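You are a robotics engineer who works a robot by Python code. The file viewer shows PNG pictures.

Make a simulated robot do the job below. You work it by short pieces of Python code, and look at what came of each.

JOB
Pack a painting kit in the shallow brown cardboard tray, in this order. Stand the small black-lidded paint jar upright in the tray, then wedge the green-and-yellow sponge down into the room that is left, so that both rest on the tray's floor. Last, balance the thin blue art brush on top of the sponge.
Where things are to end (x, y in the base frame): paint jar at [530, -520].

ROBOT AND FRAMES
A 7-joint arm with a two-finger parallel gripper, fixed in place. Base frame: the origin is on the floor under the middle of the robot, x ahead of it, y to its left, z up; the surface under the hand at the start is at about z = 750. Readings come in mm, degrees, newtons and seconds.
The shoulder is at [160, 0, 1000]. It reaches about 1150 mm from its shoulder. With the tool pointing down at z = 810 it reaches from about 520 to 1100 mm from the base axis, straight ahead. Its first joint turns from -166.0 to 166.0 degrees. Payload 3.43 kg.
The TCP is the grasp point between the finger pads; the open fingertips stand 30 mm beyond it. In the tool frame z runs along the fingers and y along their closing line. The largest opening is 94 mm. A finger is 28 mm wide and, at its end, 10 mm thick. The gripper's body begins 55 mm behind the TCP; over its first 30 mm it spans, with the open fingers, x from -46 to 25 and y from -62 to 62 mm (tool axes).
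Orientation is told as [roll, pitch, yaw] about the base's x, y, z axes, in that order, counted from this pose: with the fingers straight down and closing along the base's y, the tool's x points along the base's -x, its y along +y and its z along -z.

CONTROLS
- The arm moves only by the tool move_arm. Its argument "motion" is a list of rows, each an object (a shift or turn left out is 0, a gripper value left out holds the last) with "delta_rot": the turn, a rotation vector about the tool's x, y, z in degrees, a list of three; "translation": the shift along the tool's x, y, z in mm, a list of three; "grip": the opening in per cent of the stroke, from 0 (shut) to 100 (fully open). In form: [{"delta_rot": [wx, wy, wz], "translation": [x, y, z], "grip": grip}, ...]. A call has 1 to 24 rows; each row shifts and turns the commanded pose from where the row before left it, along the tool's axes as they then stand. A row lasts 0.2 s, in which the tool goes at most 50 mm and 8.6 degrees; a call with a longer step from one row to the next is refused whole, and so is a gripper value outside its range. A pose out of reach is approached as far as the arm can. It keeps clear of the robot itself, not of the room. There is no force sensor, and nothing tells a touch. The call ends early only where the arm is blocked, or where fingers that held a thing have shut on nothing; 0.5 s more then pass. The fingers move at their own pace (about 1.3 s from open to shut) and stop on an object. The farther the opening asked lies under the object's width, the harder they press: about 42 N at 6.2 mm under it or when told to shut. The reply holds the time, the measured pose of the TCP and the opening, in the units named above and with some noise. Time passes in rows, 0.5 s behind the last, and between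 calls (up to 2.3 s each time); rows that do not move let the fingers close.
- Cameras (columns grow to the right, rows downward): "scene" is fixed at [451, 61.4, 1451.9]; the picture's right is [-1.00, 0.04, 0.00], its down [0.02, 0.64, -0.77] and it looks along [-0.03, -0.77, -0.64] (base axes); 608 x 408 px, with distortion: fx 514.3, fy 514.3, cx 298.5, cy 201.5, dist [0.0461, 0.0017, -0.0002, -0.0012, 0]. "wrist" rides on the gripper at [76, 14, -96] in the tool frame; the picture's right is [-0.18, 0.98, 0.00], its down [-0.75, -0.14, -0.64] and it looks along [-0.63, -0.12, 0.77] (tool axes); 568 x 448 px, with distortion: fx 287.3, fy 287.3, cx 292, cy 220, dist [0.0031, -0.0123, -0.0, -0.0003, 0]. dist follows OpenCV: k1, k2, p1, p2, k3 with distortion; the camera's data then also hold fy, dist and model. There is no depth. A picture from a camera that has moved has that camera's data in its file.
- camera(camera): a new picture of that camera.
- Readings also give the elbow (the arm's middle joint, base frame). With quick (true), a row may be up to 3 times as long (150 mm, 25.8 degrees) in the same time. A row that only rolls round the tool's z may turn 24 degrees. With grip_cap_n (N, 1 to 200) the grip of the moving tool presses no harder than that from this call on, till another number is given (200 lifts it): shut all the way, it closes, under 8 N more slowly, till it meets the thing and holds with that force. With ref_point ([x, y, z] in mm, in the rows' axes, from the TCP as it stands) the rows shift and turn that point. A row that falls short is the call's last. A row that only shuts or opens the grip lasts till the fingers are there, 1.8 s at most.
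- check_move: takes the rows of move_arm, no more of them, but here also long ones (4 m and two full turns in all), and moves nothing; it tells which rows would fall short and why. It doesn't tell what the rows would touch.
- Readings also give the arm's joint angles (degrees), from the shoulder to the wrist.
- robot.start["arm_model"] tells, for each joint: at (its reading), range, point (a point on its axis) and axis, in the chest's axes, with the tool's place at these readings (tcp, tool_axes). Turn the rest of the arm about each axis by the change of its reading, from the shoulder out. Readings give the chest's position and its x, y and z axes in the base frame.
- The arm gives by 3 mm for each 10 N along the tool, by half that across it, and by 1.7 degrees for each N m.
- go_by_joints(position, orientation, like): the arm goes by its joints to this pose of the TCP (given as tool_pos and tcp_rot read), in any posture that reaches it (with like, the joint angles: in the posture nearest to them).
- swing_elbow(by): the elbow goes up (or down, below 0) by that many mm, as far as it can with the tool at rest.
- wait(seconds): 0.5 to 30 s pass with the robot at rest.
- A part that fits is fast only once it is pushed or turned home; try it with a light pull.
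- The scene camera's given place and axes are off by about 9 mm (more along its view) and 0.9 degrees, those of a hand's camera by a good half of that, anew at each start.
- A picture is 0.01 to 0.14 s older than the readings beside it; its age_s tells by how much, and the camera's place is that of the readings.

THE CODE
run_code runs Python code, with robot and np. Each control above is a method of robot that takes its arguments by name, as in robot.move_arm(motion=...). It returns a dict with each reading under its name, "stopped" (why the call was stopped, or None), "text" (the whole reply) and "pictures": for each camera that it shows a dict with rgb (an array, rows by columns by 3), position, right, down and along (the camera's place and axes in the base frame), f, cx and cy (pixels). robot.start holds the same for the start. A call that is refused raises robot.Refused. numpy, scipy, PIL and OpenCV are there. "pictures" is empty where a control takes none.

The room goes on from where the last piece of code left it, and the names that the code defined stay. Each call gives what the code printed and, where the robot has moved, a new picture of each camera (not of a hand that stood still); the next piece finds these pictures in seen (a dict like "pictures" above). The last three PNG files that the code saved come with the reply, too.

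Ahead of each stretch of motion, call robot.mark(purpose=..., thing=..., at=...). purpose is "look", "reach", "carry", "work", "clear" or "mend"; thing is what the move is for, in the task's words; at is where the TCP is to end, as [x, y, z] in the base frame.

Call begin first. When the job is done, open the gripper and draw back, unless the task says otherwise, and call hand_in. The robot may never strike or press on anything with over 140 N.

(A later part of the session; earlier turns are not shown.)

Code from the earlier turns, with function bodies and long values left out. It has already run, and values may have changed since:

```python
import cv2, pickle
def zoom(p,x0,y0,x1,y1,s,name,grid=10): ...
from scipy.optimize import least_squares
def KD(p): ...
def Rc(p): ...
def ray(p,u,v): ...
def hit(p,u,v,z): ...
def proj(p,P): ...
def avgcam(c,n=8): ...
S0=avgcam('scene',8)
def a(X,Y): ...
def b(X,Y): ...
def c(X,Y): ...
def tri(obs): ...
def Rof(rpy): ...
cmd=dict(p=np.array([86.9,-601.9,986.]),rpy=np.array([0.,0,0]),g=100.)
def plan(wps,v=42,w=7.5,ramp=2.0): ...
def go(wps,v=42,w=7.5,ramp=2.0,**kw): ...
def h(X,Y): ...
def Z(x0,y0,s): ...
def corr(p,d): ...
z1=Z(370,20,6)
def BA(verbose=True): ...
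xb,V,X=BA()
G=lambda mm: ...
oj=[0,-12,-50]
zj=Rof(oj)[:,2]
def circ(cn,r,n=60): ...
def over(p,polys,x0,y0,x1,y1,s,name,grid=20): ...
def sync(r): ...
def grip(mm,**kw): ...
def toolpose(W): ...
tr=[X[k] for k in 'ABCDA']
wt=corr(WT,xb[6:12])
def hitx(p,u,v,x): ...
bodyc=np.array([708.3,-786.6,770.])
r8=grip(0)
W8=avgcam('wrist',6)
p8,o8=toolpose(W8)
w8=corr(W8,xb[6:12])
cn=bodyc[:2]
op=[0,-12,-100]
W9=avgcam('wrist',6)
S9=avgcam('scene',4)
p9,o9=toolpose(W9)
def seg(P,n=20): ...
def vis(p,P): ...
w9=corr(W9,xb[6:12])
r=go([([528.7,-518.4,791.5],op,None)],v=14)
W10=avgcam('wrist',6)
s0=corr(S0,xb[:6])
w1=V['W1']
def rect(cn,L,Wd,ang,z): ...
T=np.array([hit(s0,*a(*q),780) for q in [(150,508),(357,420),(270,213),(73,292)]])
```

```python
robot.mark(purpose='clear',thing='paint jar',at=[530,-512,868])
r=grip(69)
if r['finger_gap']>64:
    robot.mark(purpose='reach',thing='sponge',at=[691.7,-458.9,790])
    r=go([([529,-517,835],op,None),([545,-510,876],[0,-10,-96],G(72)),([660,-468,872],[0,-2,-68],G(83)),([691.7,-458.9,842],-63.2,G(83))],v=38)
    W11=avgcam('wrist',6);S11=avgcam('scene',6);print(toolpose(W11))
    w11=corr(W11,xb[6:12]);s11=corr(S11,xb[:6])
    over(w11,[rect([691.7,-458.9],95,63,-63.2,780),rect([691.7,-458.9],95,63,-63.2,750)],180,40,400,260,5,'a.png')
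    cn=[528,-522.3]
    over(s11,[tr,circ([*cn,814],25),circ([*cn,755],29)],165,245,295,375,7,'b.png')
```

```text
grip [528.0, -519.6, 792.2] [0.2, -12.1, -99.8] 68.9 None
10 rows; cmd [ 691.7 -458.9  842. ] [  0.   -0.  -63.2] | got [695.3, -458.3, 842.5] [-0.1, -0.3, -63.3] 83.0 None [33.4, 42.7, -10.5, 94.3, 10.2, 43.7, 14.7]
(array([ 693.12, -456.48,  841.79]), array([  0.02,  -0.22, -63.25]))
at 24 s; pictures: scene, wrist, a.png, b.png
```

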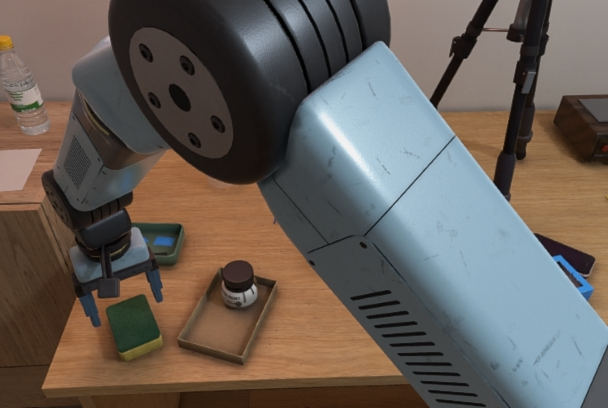

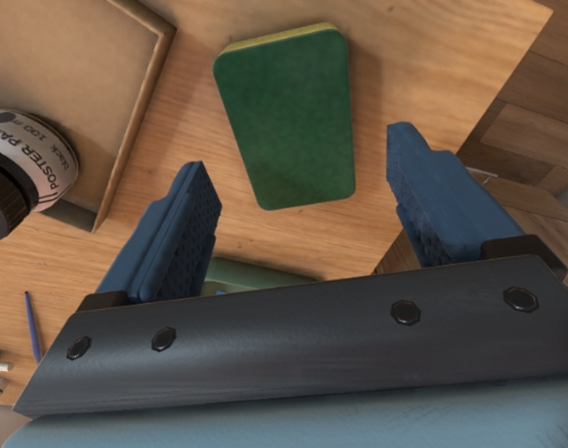

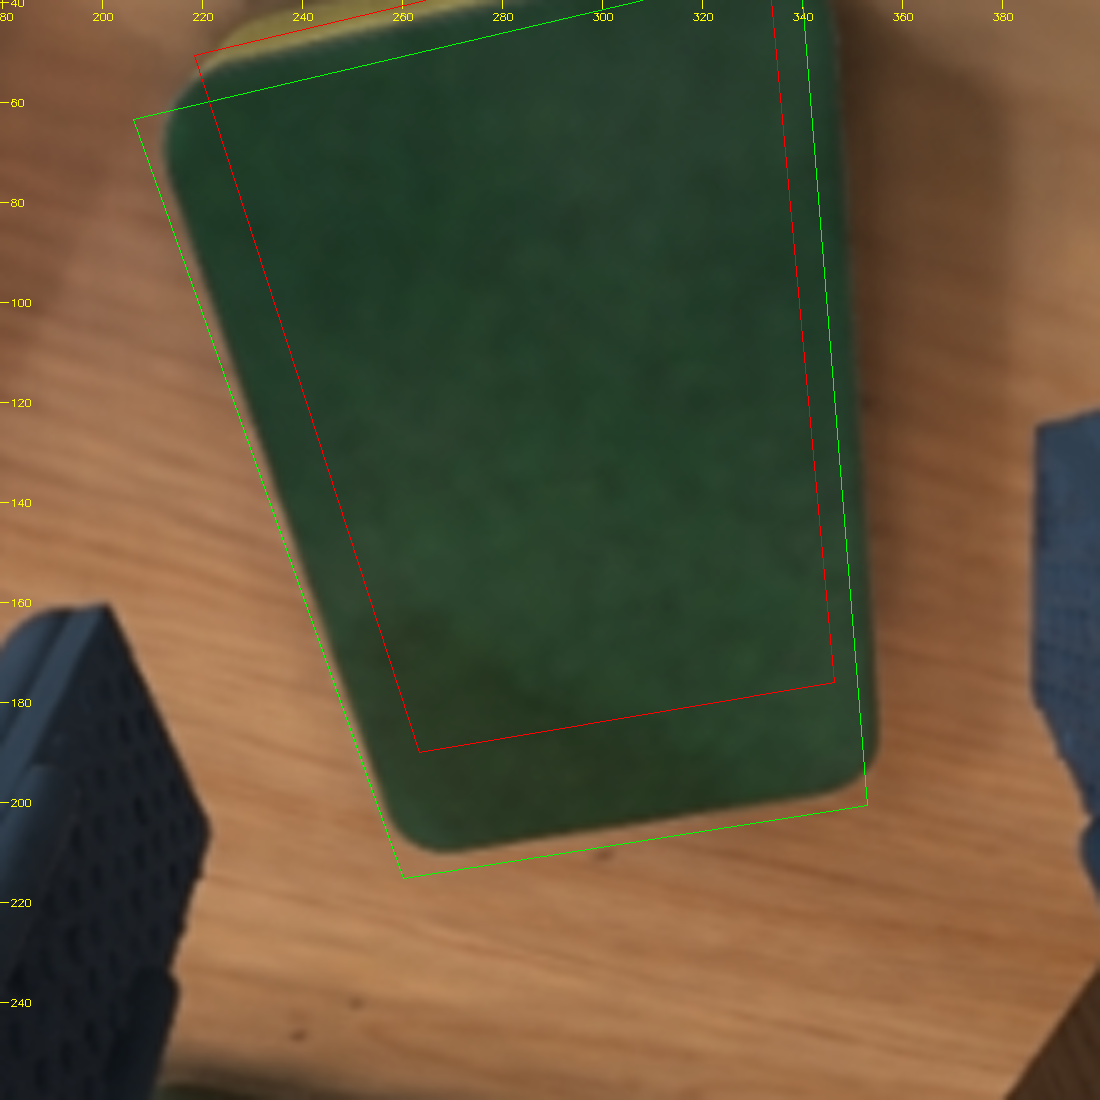

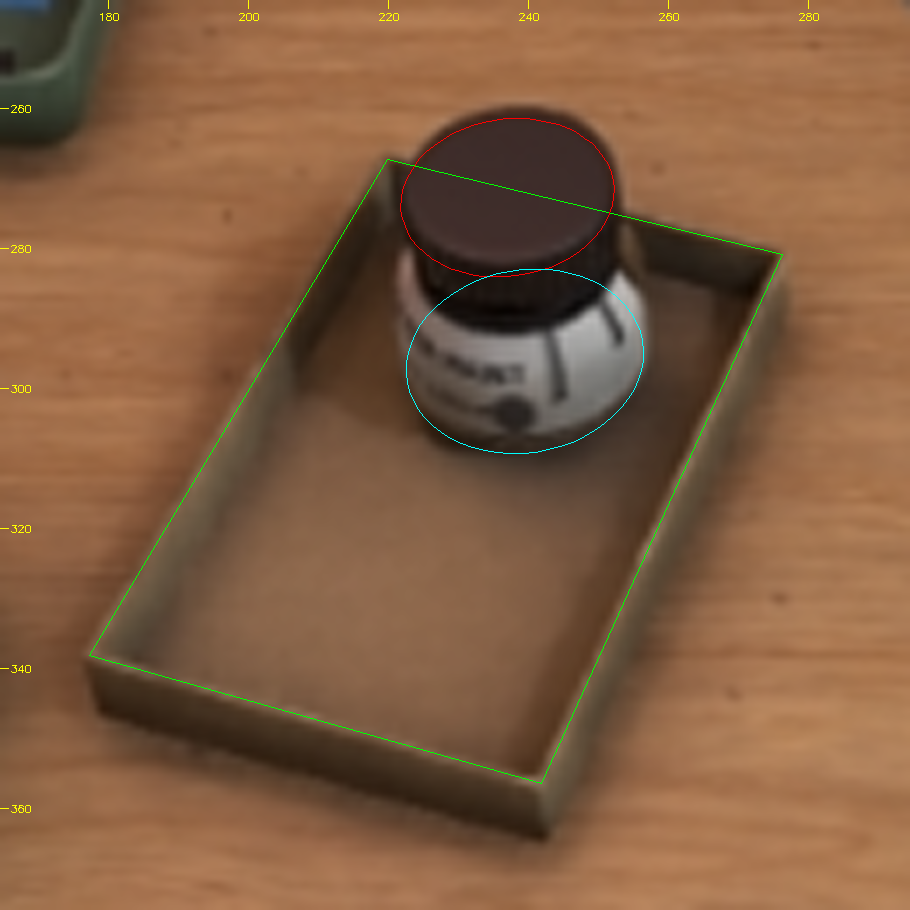

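```python
over(w11,[vis(w11,seg(tr)),vis(w11,circ([527,-525,754],29)),vis(w11,circ([527,-525,814],25))],0,0,200,250,5,'a.png')
zoom(W11,200,10,370,220,6,'b.png')
im=W11['rgb'].astype(int);m=((im[...,1]>im[...,0]+0)).astype(np.uint8);m[:,:205]=0;m[:,365:]=0;m[215:]=0;m[150:,:235]=0
cs,_=cv2.findContours(m,cv2.RETR_EXTERNAL,cv2.CHAIN_APPROX_NONE);cc=max(cs,key=len)[:,0]
for z in (778,780): print(z,cv2.minAreaRect(np.array([hit(w11,u,v,z)[:2] for u,v in cc],np.float32)))
print('lid',hit(s11,*Z(165,245,7)(512,185),813.8))
```

```text
778 ((692.20068359375, -456.19952392578125), (64.95426940917969, 95.41887664794922), 26.36760902404785)
780 ((691.94580078125, -455.322265625), (64.10620880126953, 94.173095703125), 26.367618560791016)
lid [ 527.11 -525.75  813.8 ]
at 24 s; pictures: a.png, b.png
```

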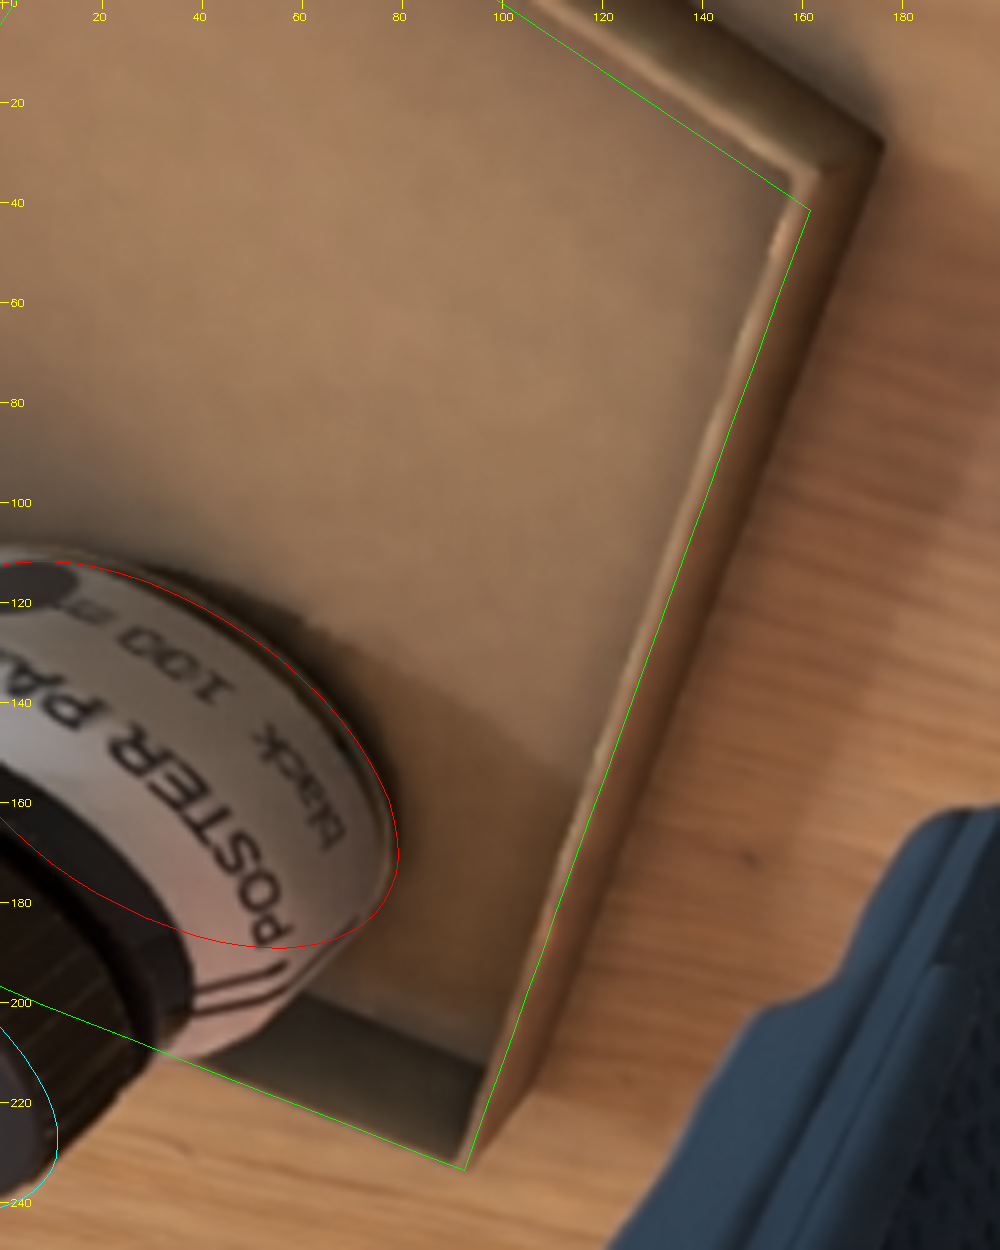

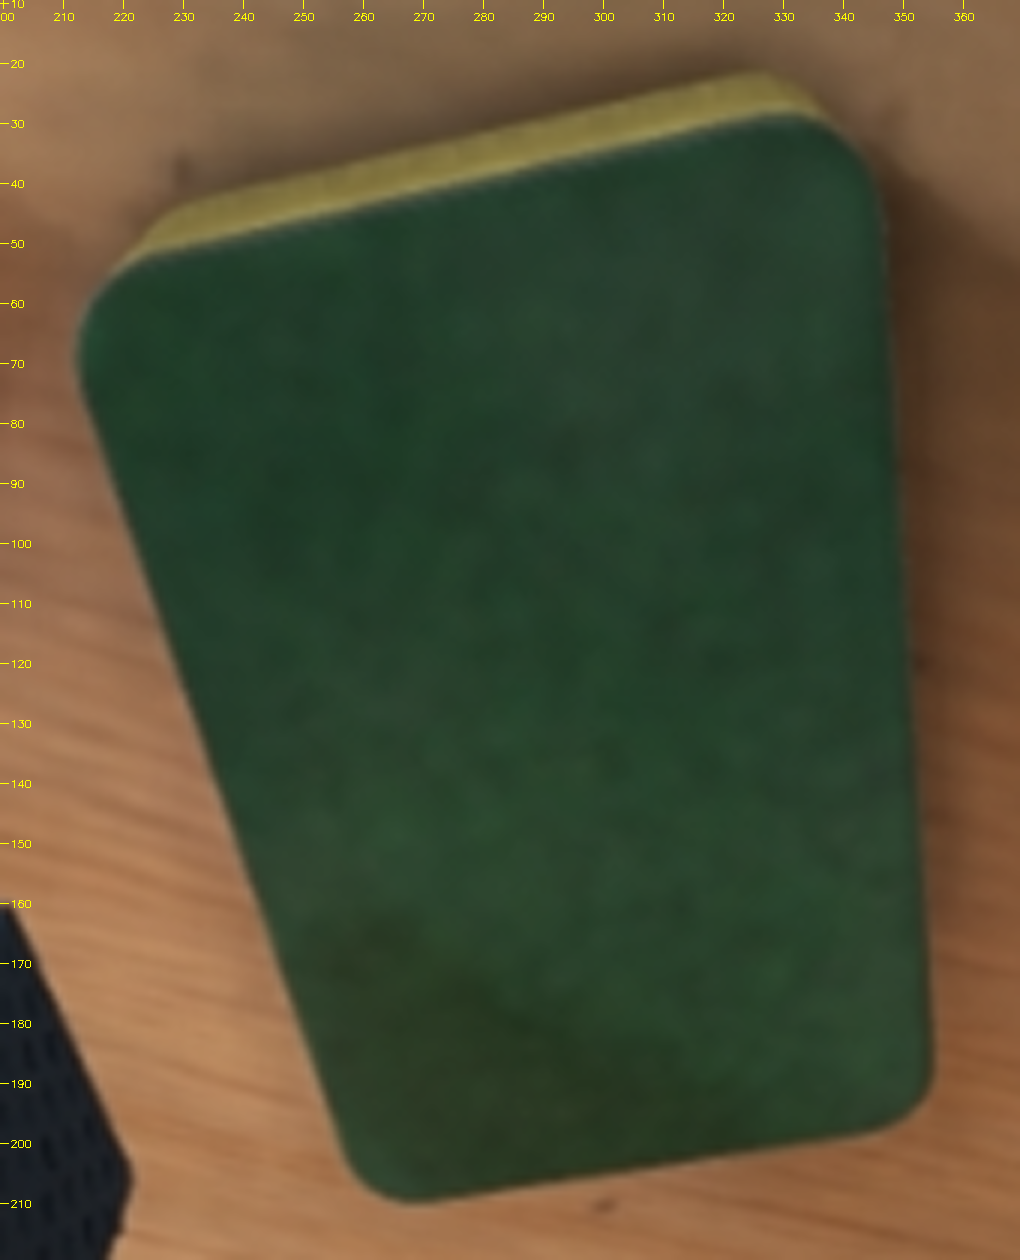

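```python
z=Z(0,0,5)
def vert(p,uv,xy):
    f=lambda h:np.linalg.norm(proj(p,[*xy,h])[0]-uv)
    hs=np.arange(740,800,.1);e=[f(h) for h in hs];return hs[np.argmin(e)],min(e)
for n,top,bot in [('A',(820,172),(885,146)),('D',(466,1172),(530,1095))]:
    B=hit(w11,*z(*bot),749.4);print(n,B,vert(w11,z(*top),B[:2]),hit(w11,*z(*top),770))
ctr=np.mean([X[k] for k in 'ABCD'],0);u=(X['A']+X['B']-X['C']-X['D']);u[2]=0;u/=np.linalg.norm(u);vv=np.array([u[1],-u[0],0])
uv=lambda P:np.array([(P-ctr)@u,(P-ctr)@vv])
print(ctr,u,np.degrees(np.arctan2(u[1],u[0])),[uv(X[k]) for k in 'ABCD'])
print('inner A',uv(hit(w11,*z(793,180),770)),uv(hit(w11,*z(535,0),770)),'inner D',uv(hit(w11,*z(457,1160),770)),uv(hit(w11,*z(205,1062),770)))
for zz in (750,752,754): print(zz,'floor joint',uv(hit(w11,*z(483,1068),zz)),uv(hit(w11,*z(300,990),zz)))
print('jar edge',[uv(hit(w11,*z(*q),753)) for q in [(30,547),(100,553),(160,570),(230,603)]])
zz=Z(200,10,6)
e=np.array([np.cos(np.radians(-63.6)),np.sin(np.radians(-63.6)),0])
print('sponge near bottom',(hit(w11,*zz(460,137),749.4)-[692,-456,0])@e,[(q,(hit(w11,*zz(630,1170),q)-[692,-456,0])@e,(hit(w11,*zz(460,181),q-5)-[692,-456,0])@e) for q in (777,779,781)])
print('scene near bottom',(hit(s0,*a(270,519),749.4)-[692,-456,0])@e,[(q,(hit(s0,*a(170,252),q)-[692,-456,0])@e,(hit(s0,*a(250,466),q)-[692,-456,0])@e) for q in (777,779,781)])
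print('spots',tri([(s0,*a(318,142)),(w11,*Z(180,40,5)(356,1003))]),tri([(s0,*a(347,119)),(w11,*Z(180,40,5)(298,1035))]),tri([(w1,*Z(470,140,12)(420,100)),(w11,*zz(182,170))]))
```

```text
A [ 619.49 -426.44  749.4 ] (np.float64(769.2000000000066), np.float64(0.8769379307319664)) [ 619.57 -425.97  770.  ]
D [ 564.54 -578.68  749.4 ] (np.float64(768.6000000000065), np.float64(0.9250437524657936)) [ 565.01 -576.58  770.  ]
[ 541.06 -484.89  769.83] [0.34 0.94 0.  ] 70.14831603804912 [array([78.44, 54.08]), array([ 78.46, -54.08]), array([-78.75, -53.24]), array([-78.16,  53.24])]
inner A [79.96 51.95] [80.45 28.1 ] inner D [-76.19  52.01] [-76.63  17.86]
750 floor joint [-77.85  46.44] [-77.62  19.51]
752 floor joint [-75.5   46.93] [-75.27  20.3 ]
754 floor joint [-73.16  47.43] [-72.93  21.09]
jar edge [array([-18.08, -17.63]), array([-13.91, -10.14]), array([-12.03,  -3.6 ]), array([-11.72,   4.29])]
sponge near bottom -46.89350379981999 [(777, np.float64(49.28496762361086), np.float64(-46.71022749226377)), (779, np.float64(47.755916097132484), np.float64(-46.985204719139766)), (781, np.float64(46.22686457065411), np.float64(-47.260181946015706))]
scene near bottom -42.77342335525153 [(777, np.float64(52.39302925941225), np.float64(-42.22273476490574)), (779, np.float64(50.545117654353895), np.float64(-43.78924900328886)), (781, np.float64(48.69720604929569), np.float64(-45.35576324167199))]
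spots (array([ 685.54, -575.53,  746.64]), [array([0.12, 0.46]), array([0.05, 0.94])]) (array([ 676.7 , -585.26,  747.77]), [array([0.14, 0.42]), array([0.1 , 0.88])]) (array([ 647.58, -424.38,  746.65]), [array([ 0.57, -0.56]), array([0.87, 1.72])])
at 24 s; pictures: none, as the robot has not moved
```

```python
robot.mark(purpose='reach',thing='sponge',at=[691.2,-457.8,791])
r=go([([691.2,-457.8,791],-63.6,G(78))],v=24)
r12=grip(57)
W12=avgcam('wrist',6);p12,o12=toolpose(W12);print(p12,o12)
def sponge_in_tool(W,zt):
    im=W['rgb'].astype(int);m=((im[...,1]>im[...,0])&(im[...,1]>im[...,2])).astype(np.uint8)
    m=cv2.morphologyEx(m,cv2.MORPH_OPEN,np.ones((3,3)))
    cs,_=cv2.findContours(m,cv2.RETR_EXTERNAL,cv2.CHAIN_APPROX_NONE);cc=max(cs,key=cv2.contourArea)[:,0]
    return cv2.minAreaRect(np.array([hit(wt,u_,v_,zt)[:2] for u_,v_ in cc],np.float32))
for zt in (11,13): print(sponge_in_tool(W12,zt))
zoom(W12,150,40,450,300,4,'a.png',20)
```

```text
4 rows; cmd [ 691.2 -457.8  791. ] [  0.    0.  -63.6] | got [691.2, -459.6, 789.3] [-0.1, -0.1, -63.8] 76.9 None [34.0, 46.7, -9.8, 94.8, 11.2, 39.3, 14.3]
grip [691.4, -459.6, 789.8] [-0.2, -0.1, -63.8] 57.8 None
[ 691.95 -457.47  790.45] [ -0.1   -0.17 -63.75]
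((1.3073768615722656, 0.33788108825683594), (64.05000305175781, 96.3480224609375), 89.8615493774414)
((-0.039562225341796875, 0.10342025756835938), (65.32257080078125, 98.26227569580078), 89.8615493774414)
at 27 s; pictures: scene, wrist, a.png
```

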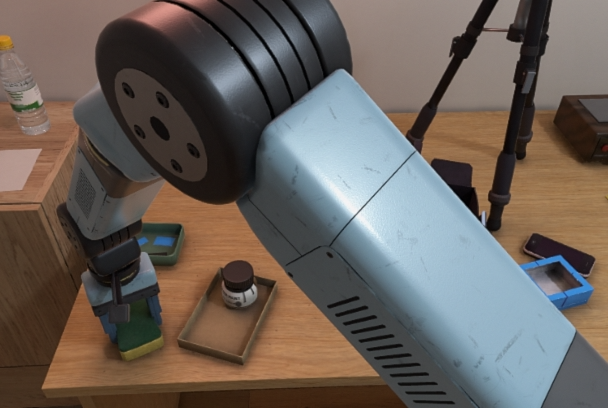

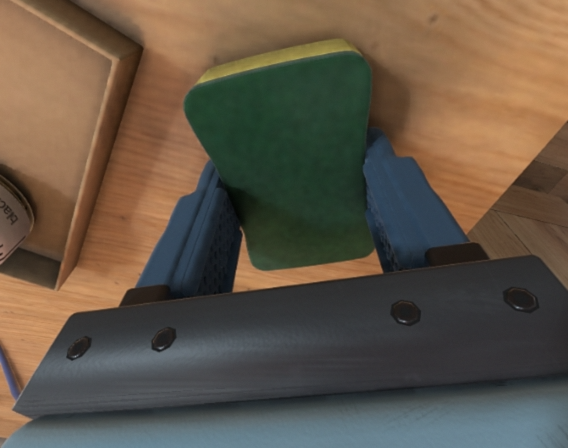

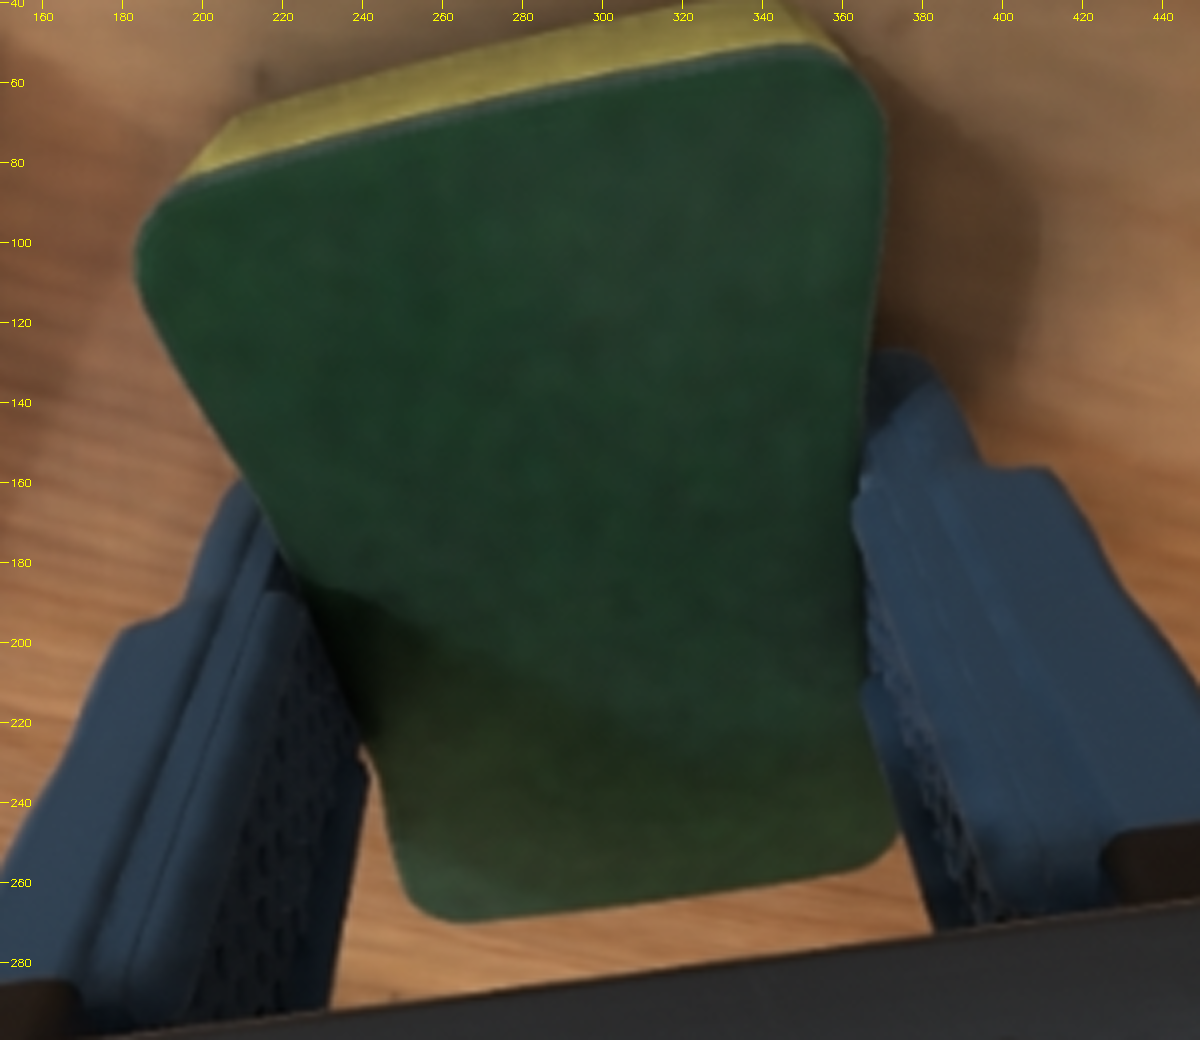

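```python
robot.mark(purpose='carry',thing='sponge',at=[553.4,-453.7,791.5])
cmd['g']=G(53.5)
r13=go([([686,-457,822],-61,None),([615,-450,840],-32,None),([553.4,-453.7,825],-19.85,None)],v=30,w=7.5,ramp=2.5)
W13=avgcam('wrist',6);S13=avgcam('scene',6);p13,o13=toolpose(W13);print(p13,o13)
for zt in (11,): print(sponge_in_tool(W13,zt))
w13=corr(W13,xb[6:12]);s13=corr(S13,xb[:6])
sc=p13+Rof(o13)@[1.3,0.3,0]
over(w13,[vis(w13,seg(tr)),vis(w13,seg(rect(sc[:2],96,64,o13[2],770))),seg(rect(p13[:2],28,74,o13[2],770))],60,0,460,300,3,'a.png',20)
zoom(S13,150,220,310,380,6,'b.png')
```

```text
10 rows; cmd [ 553.4 -453.7  825. ] [  0.     0.   -19.85] | got [553.0, -453.7, 825.2] [0.1, -0.5, -19.9] 52.2 None [50.0, 35.4, 1.0, 111.8, -0.5, 32.4, -28.9]
[ 552.78 -453.78  825.07] [  0.09  -0.22 -19.96]
((2.6791954040527344, -9.077228546142578), (81.70610809326172, 95.57779693603516), 89.79595184326172)
at 29 s; pictures: scene, wrist, a.png, b.png
```

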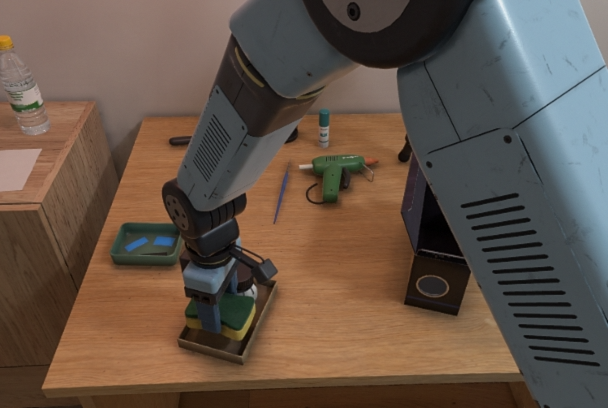

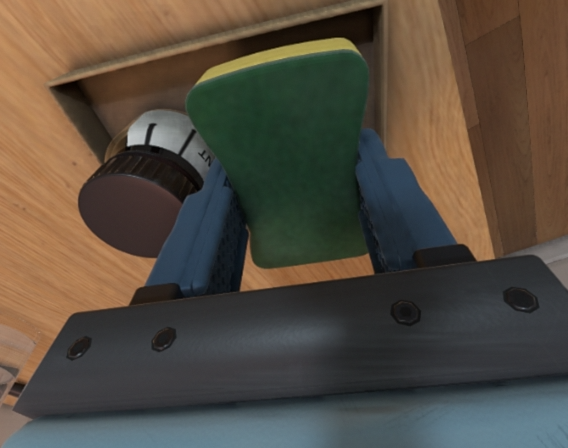

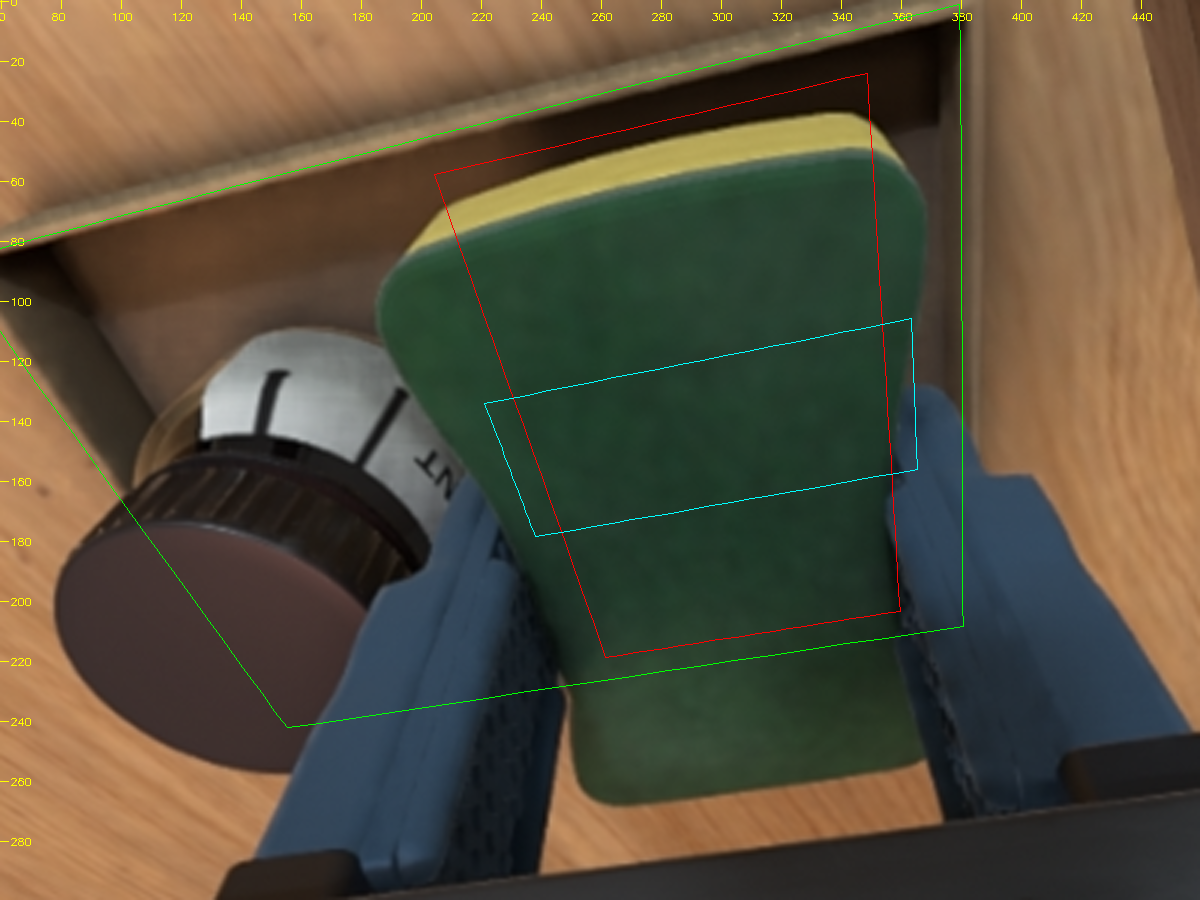

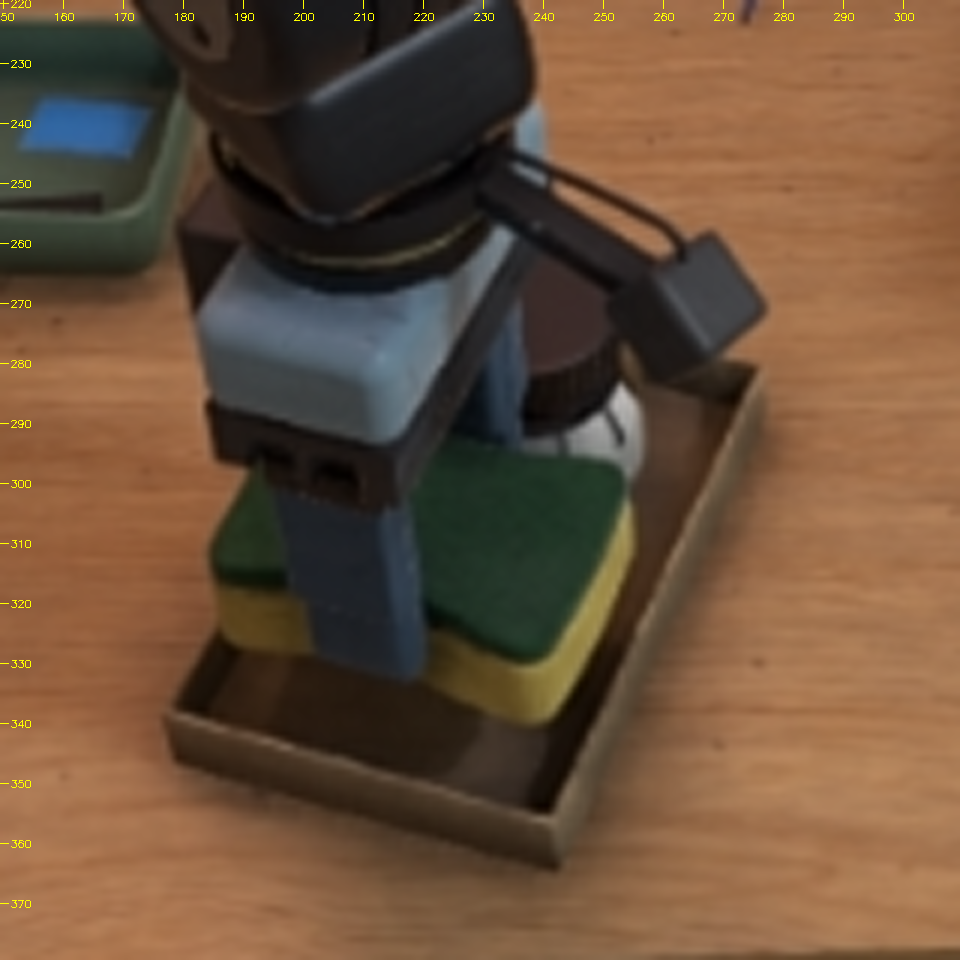

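```python
z=Z(220,125,6)
print([hitx(wt,*z(*q),13.8) for q in [(110,550),(60,740),(25,890),(755,470),(810,640),(848,790)]])
z=Z(60,0,3)
print('wall',[uv(hit(w13,*z(*q),770)) for q in [(968,100),(972,400),(300,178),(800,53)]],'tcp',uv(p13))
L=np.array([hit(w13,*z(*q),813.5)[:2] for q in [(55,605),(75,665),(140,735),(230,770),(290,772),(100,540),(200,522),(300,555),(360,605)]])
f=least_squares(lambda x:np.linalg.norm(L-x[:2],axis=1)-x[2],[527,-525,25]).x;print('lid',f,uv(np.r_[f[:2],770]))
robot.mark(purpose='work',thing='sponge',at=[553.8,-452.9,790.5])
r14=go([([553.8,-452.9,790.5],-19.85,None)],v=10)
W14=avgcam('wrist',6);S14=avgcam('scene',6);p14,o14=toolpose(W14);print(p14,o14)
zoom(W14,60,0,460,300,3,'a.png',20)
zoom(S14,150,220,310,380,6,'b.png')
```

```text
[array([ 13.8 , -17.07, -17.26]), array([ 13.8 , -17.45, -31.54]), array([ 13.8 , -17.47, -40.72]), array([ 13.8 ,  17.69, -19.1 ]), array([ 13.8 ,  18.36, -32.08]), array([ 13.8 ,  18.41, -41.23])]
wall [array([ 79.52, -42.71]), array([80.19,  2.92]), array([-18.15, -52.5 ]), array([ 56.82, -52.89])] tcp [33.24  0.46]
lid [ 528.87 -524.94   25.35] [-41.81   2.14]
6 rows; cmd [ 553.8 -452.9  790.5] [  0.     0.   -19.85] | got [552.1, -452.5, 793.5] [0.1, -0.5, -20.0] 52.3 None [49.8, 38.5, 0.8, 112.0, -0.5, 29.1, -28.7]
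[ 552.97 -452.25  793.53] [  0.06  -0.33 -19.93]
at 31 s; pictures: scene, wrist, a.png, b.png
```

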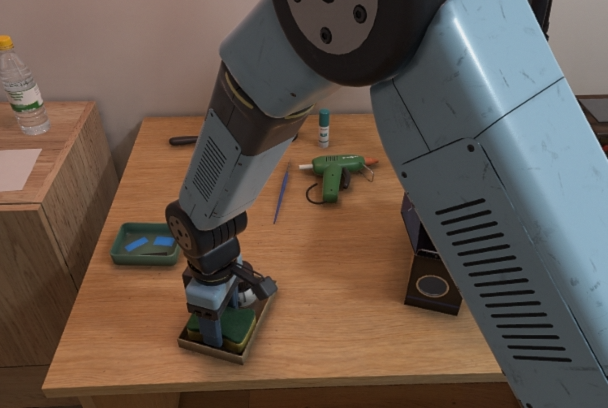

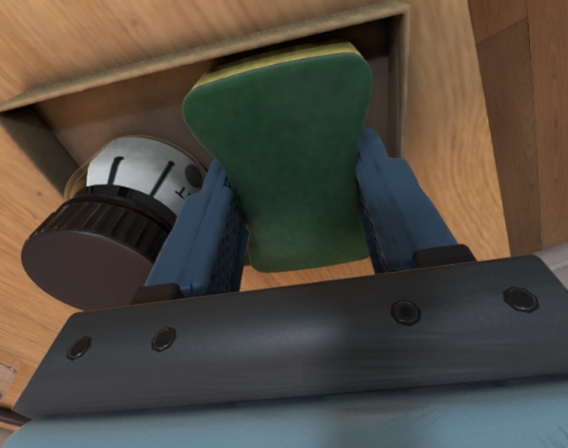

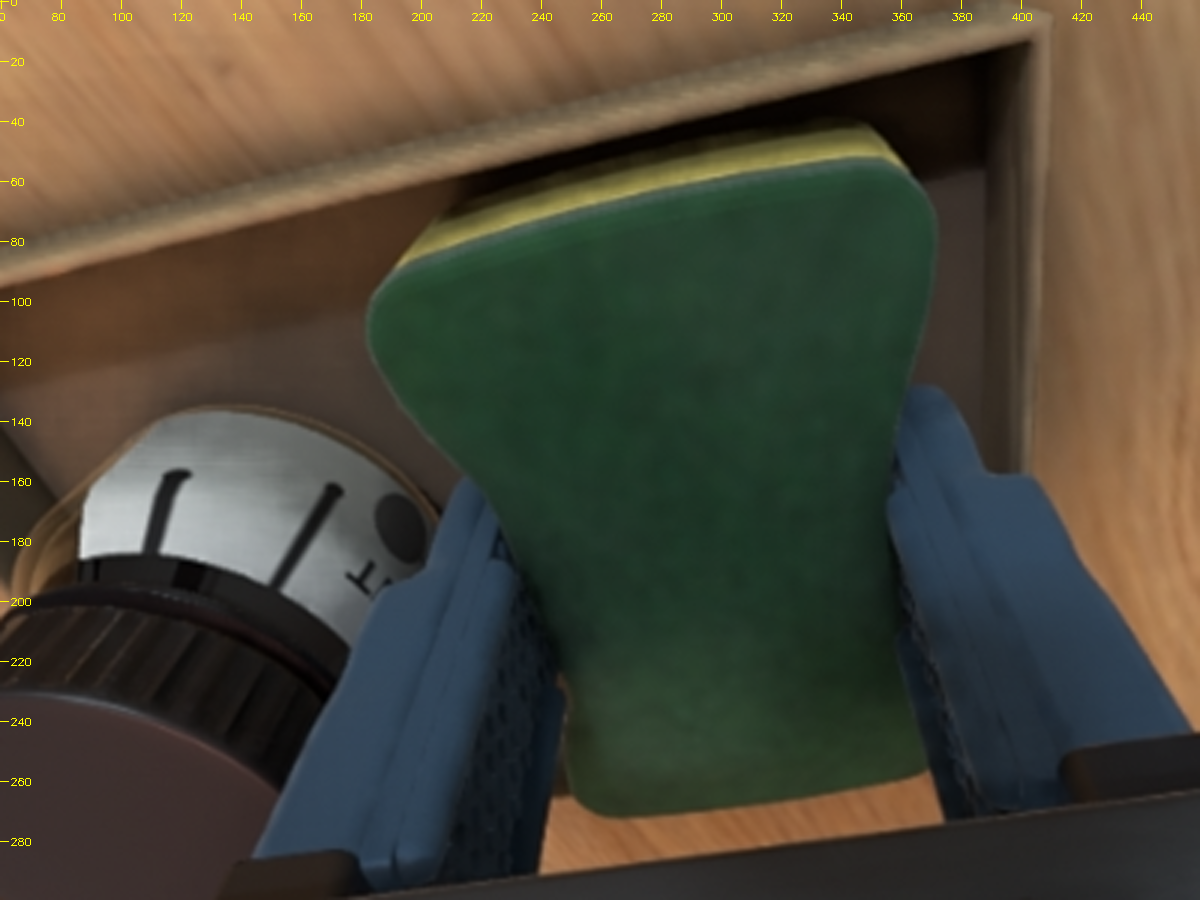

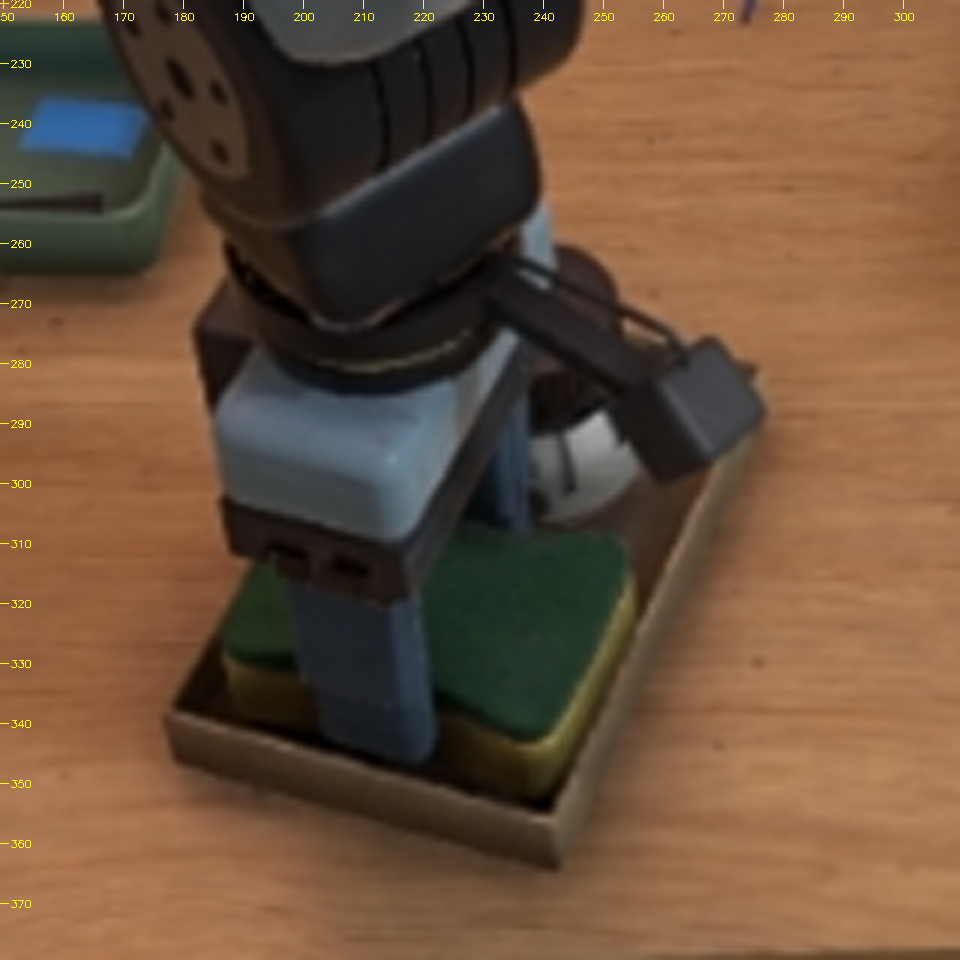

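```python
robot.mark(purpose='clear',thing='sponge',at=[553.8,-452.9,835])
r=grip(67.5)
if r['finger_gap']>65.5:
    robot.mark(purpose='reach',thing='art brush',at=[448.4,-824,782])
    r=go([([553.8,-452.9,803],-19.85,None),([553.8,-452.9,835],-19.85,G(68)),([548,-475,880],-25,None),([470,-750,880],-88,G(38)),([448.4,-824,832],-100.4,G(36))],v=40,ramp=3.5)
    W15=avgcam('wrist',6);S15=avgcam('scene',6);p15,o15=toolpose(W15);print(p15,o15)
    w15=corr(W15,xb[6:12]);s15=corr(S15,xb[:6])
    over(w15,[vis(w15,seg([X['bend'],X['fer']]))],160,0,420,280,4,'a.png',20)
    over(s15,[tr,rect([552,-452],94,64,-19.85,782)],165,245,295,375,7,'b.png')
```

```text
grip [554.0, -453.6, 790.9] [0.1, -0.5, -20.0] 67.2 None
17 rows; cmd [ 448.4 -824.   832. ] [   0.     0.  -100.4] | got [447.9, -826.1, 832.6] [0.5, -0.1, -100.3] 36.6 None [63.4, 62.5, -17.3, 55.3, 17.4, 64.1, 21.0]
[ 448.3  -823.59  832.27] [   0.22   -0.05 -100.38]
at 36 s; pictures: scene, wrist, a.png, b.png
```

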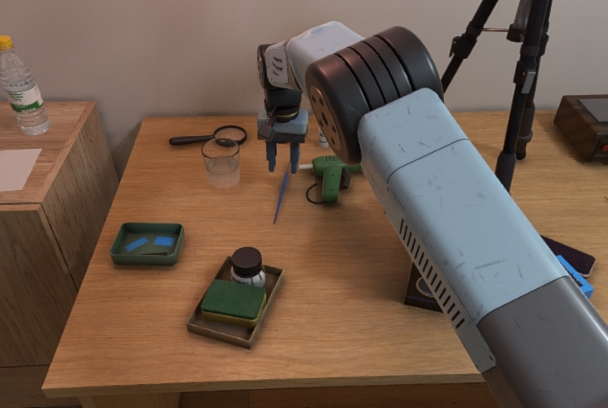

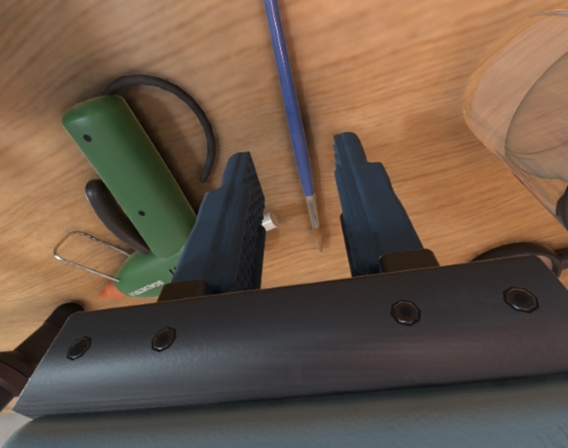

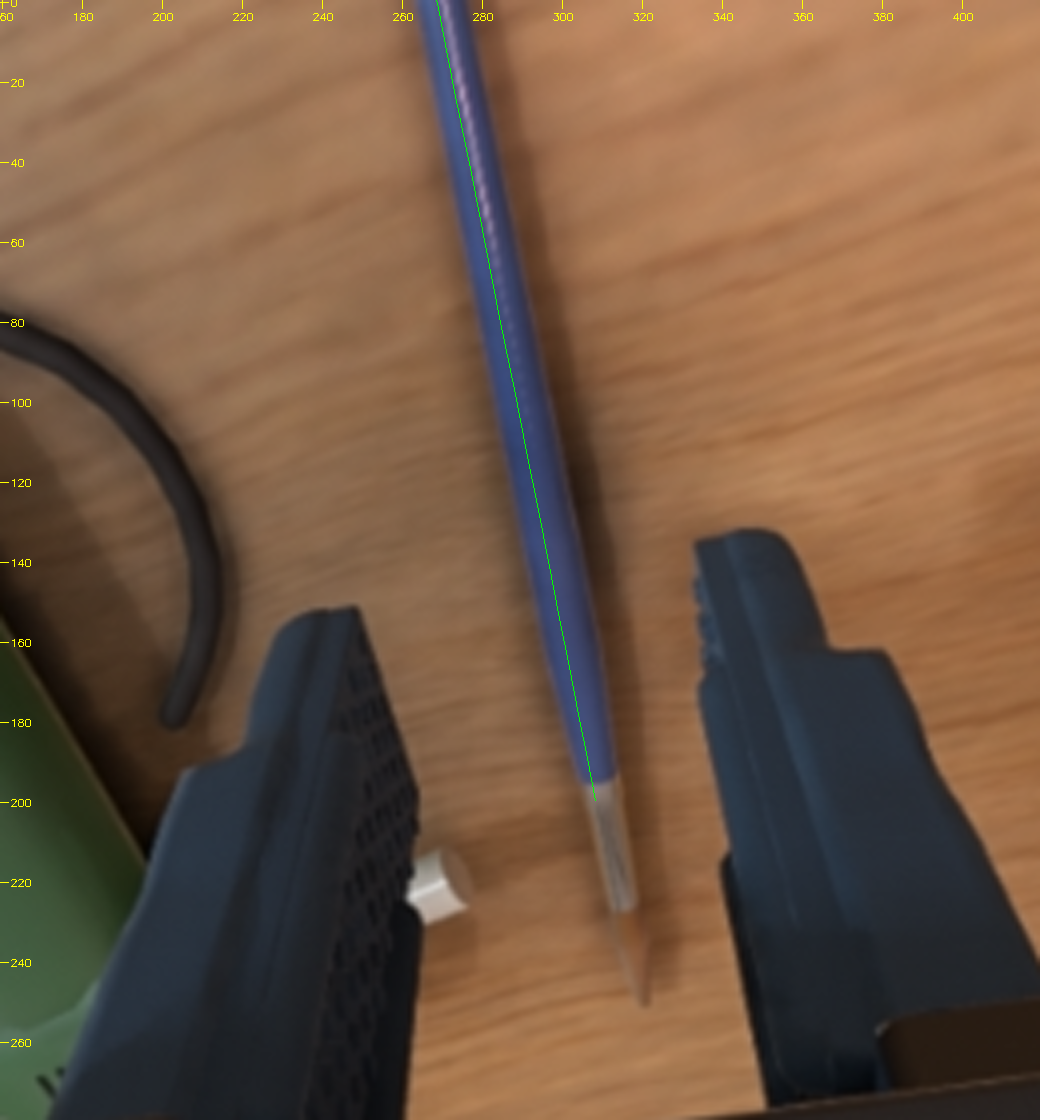

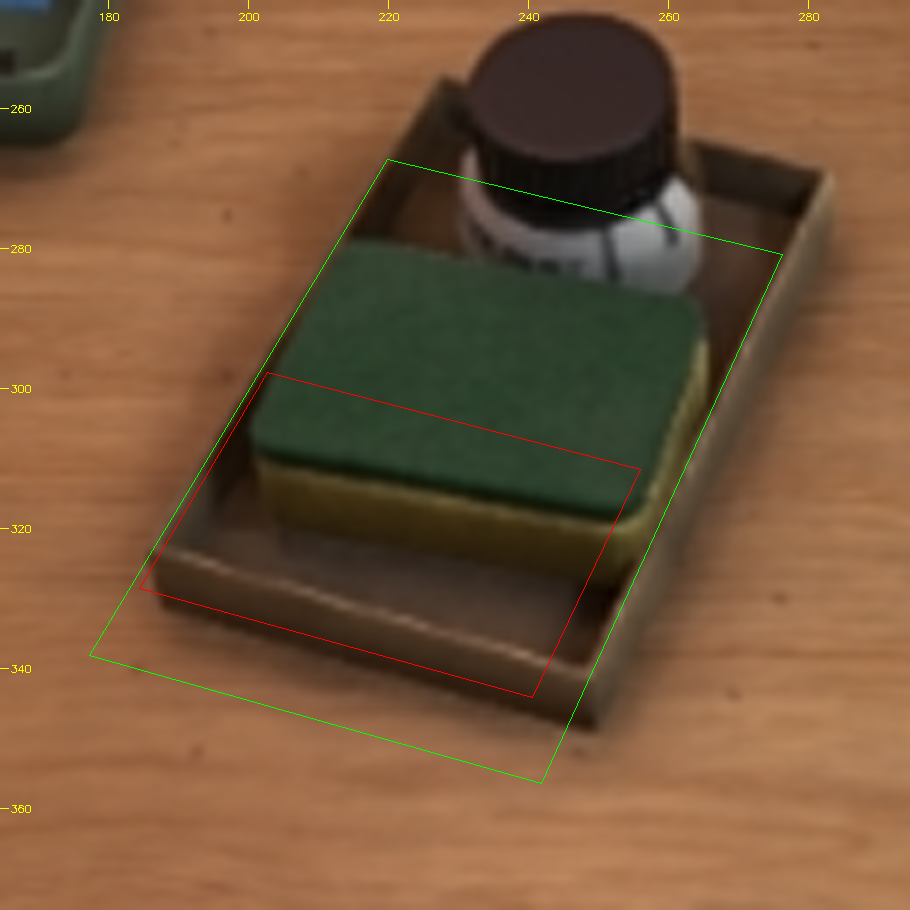

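```python
S15=avgcam('scene',12);s15=corr(S15,xb[:6])
z=Z(165,245,7)
T2=np.array([hit(s15,*z(*q),769.8) for q in [(152,549),(592,673),(831,174),(444,77)]]);print(T2,[uv(t) for t in T2])
print('lid',hit(s15,*z(573,86),813.6))
zoom(S15,180,240,290,355,10,'a.png')
for zt in (782,790,800):
    T=np.array([hit(s15,*z(*q),zt) for q in [(246,447),(637,517),(710,297),(340,234)]]);print(zt,[uv(t) for t in T],[np.linalg.norm(T[i]-T[i-1]) for i in range(4)])
```

```text
[[ 608.39 -457.6   769.8 ]
 [ 506.85 -420.15  769.8 ]
 [ 451.73 -566.99  769.8 ]
 [ 552.17 -604.86  769.8 ]] [array([48.53, 54.06]), array([ 49.28, -54.16]), array([-107.56,  -56.14]), array([-109.07,   51.19])]
lid [ 514.04 -557.84  813.6 ]
782 [array([24.12, 40.94]), array([ 15.37, -52.17]), array([-50.41, -45.21]), array([-41.76,  48.06])] [np.float64(66.26531108502593), np.float64(93.52089587671692), np.float64(66.13901045710179), np.float64(93.67082252452232)]
790 [array([29.6 , 37.21]), array([ 20.95, -54.78]), array([-44.04, -47.9 ]), array([-35.49,  44.25])] [np.float64(65.4710854137442), np.float64(92.39999724830388), np.float64(65.3462985673046), np.float64(92.54812694397039)]
800 [array([36.44, 32.55]), array([ 27.92, -58.05]), array([-36.08, -51.27]), array([-27.66,  39.48])] [np.float64(64.47830332464197), np.float64(90.99887396278766), np.float64(64.35540870505811), np.float64(91.14475746828045)]
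at 36 s; pictures: a.png
```

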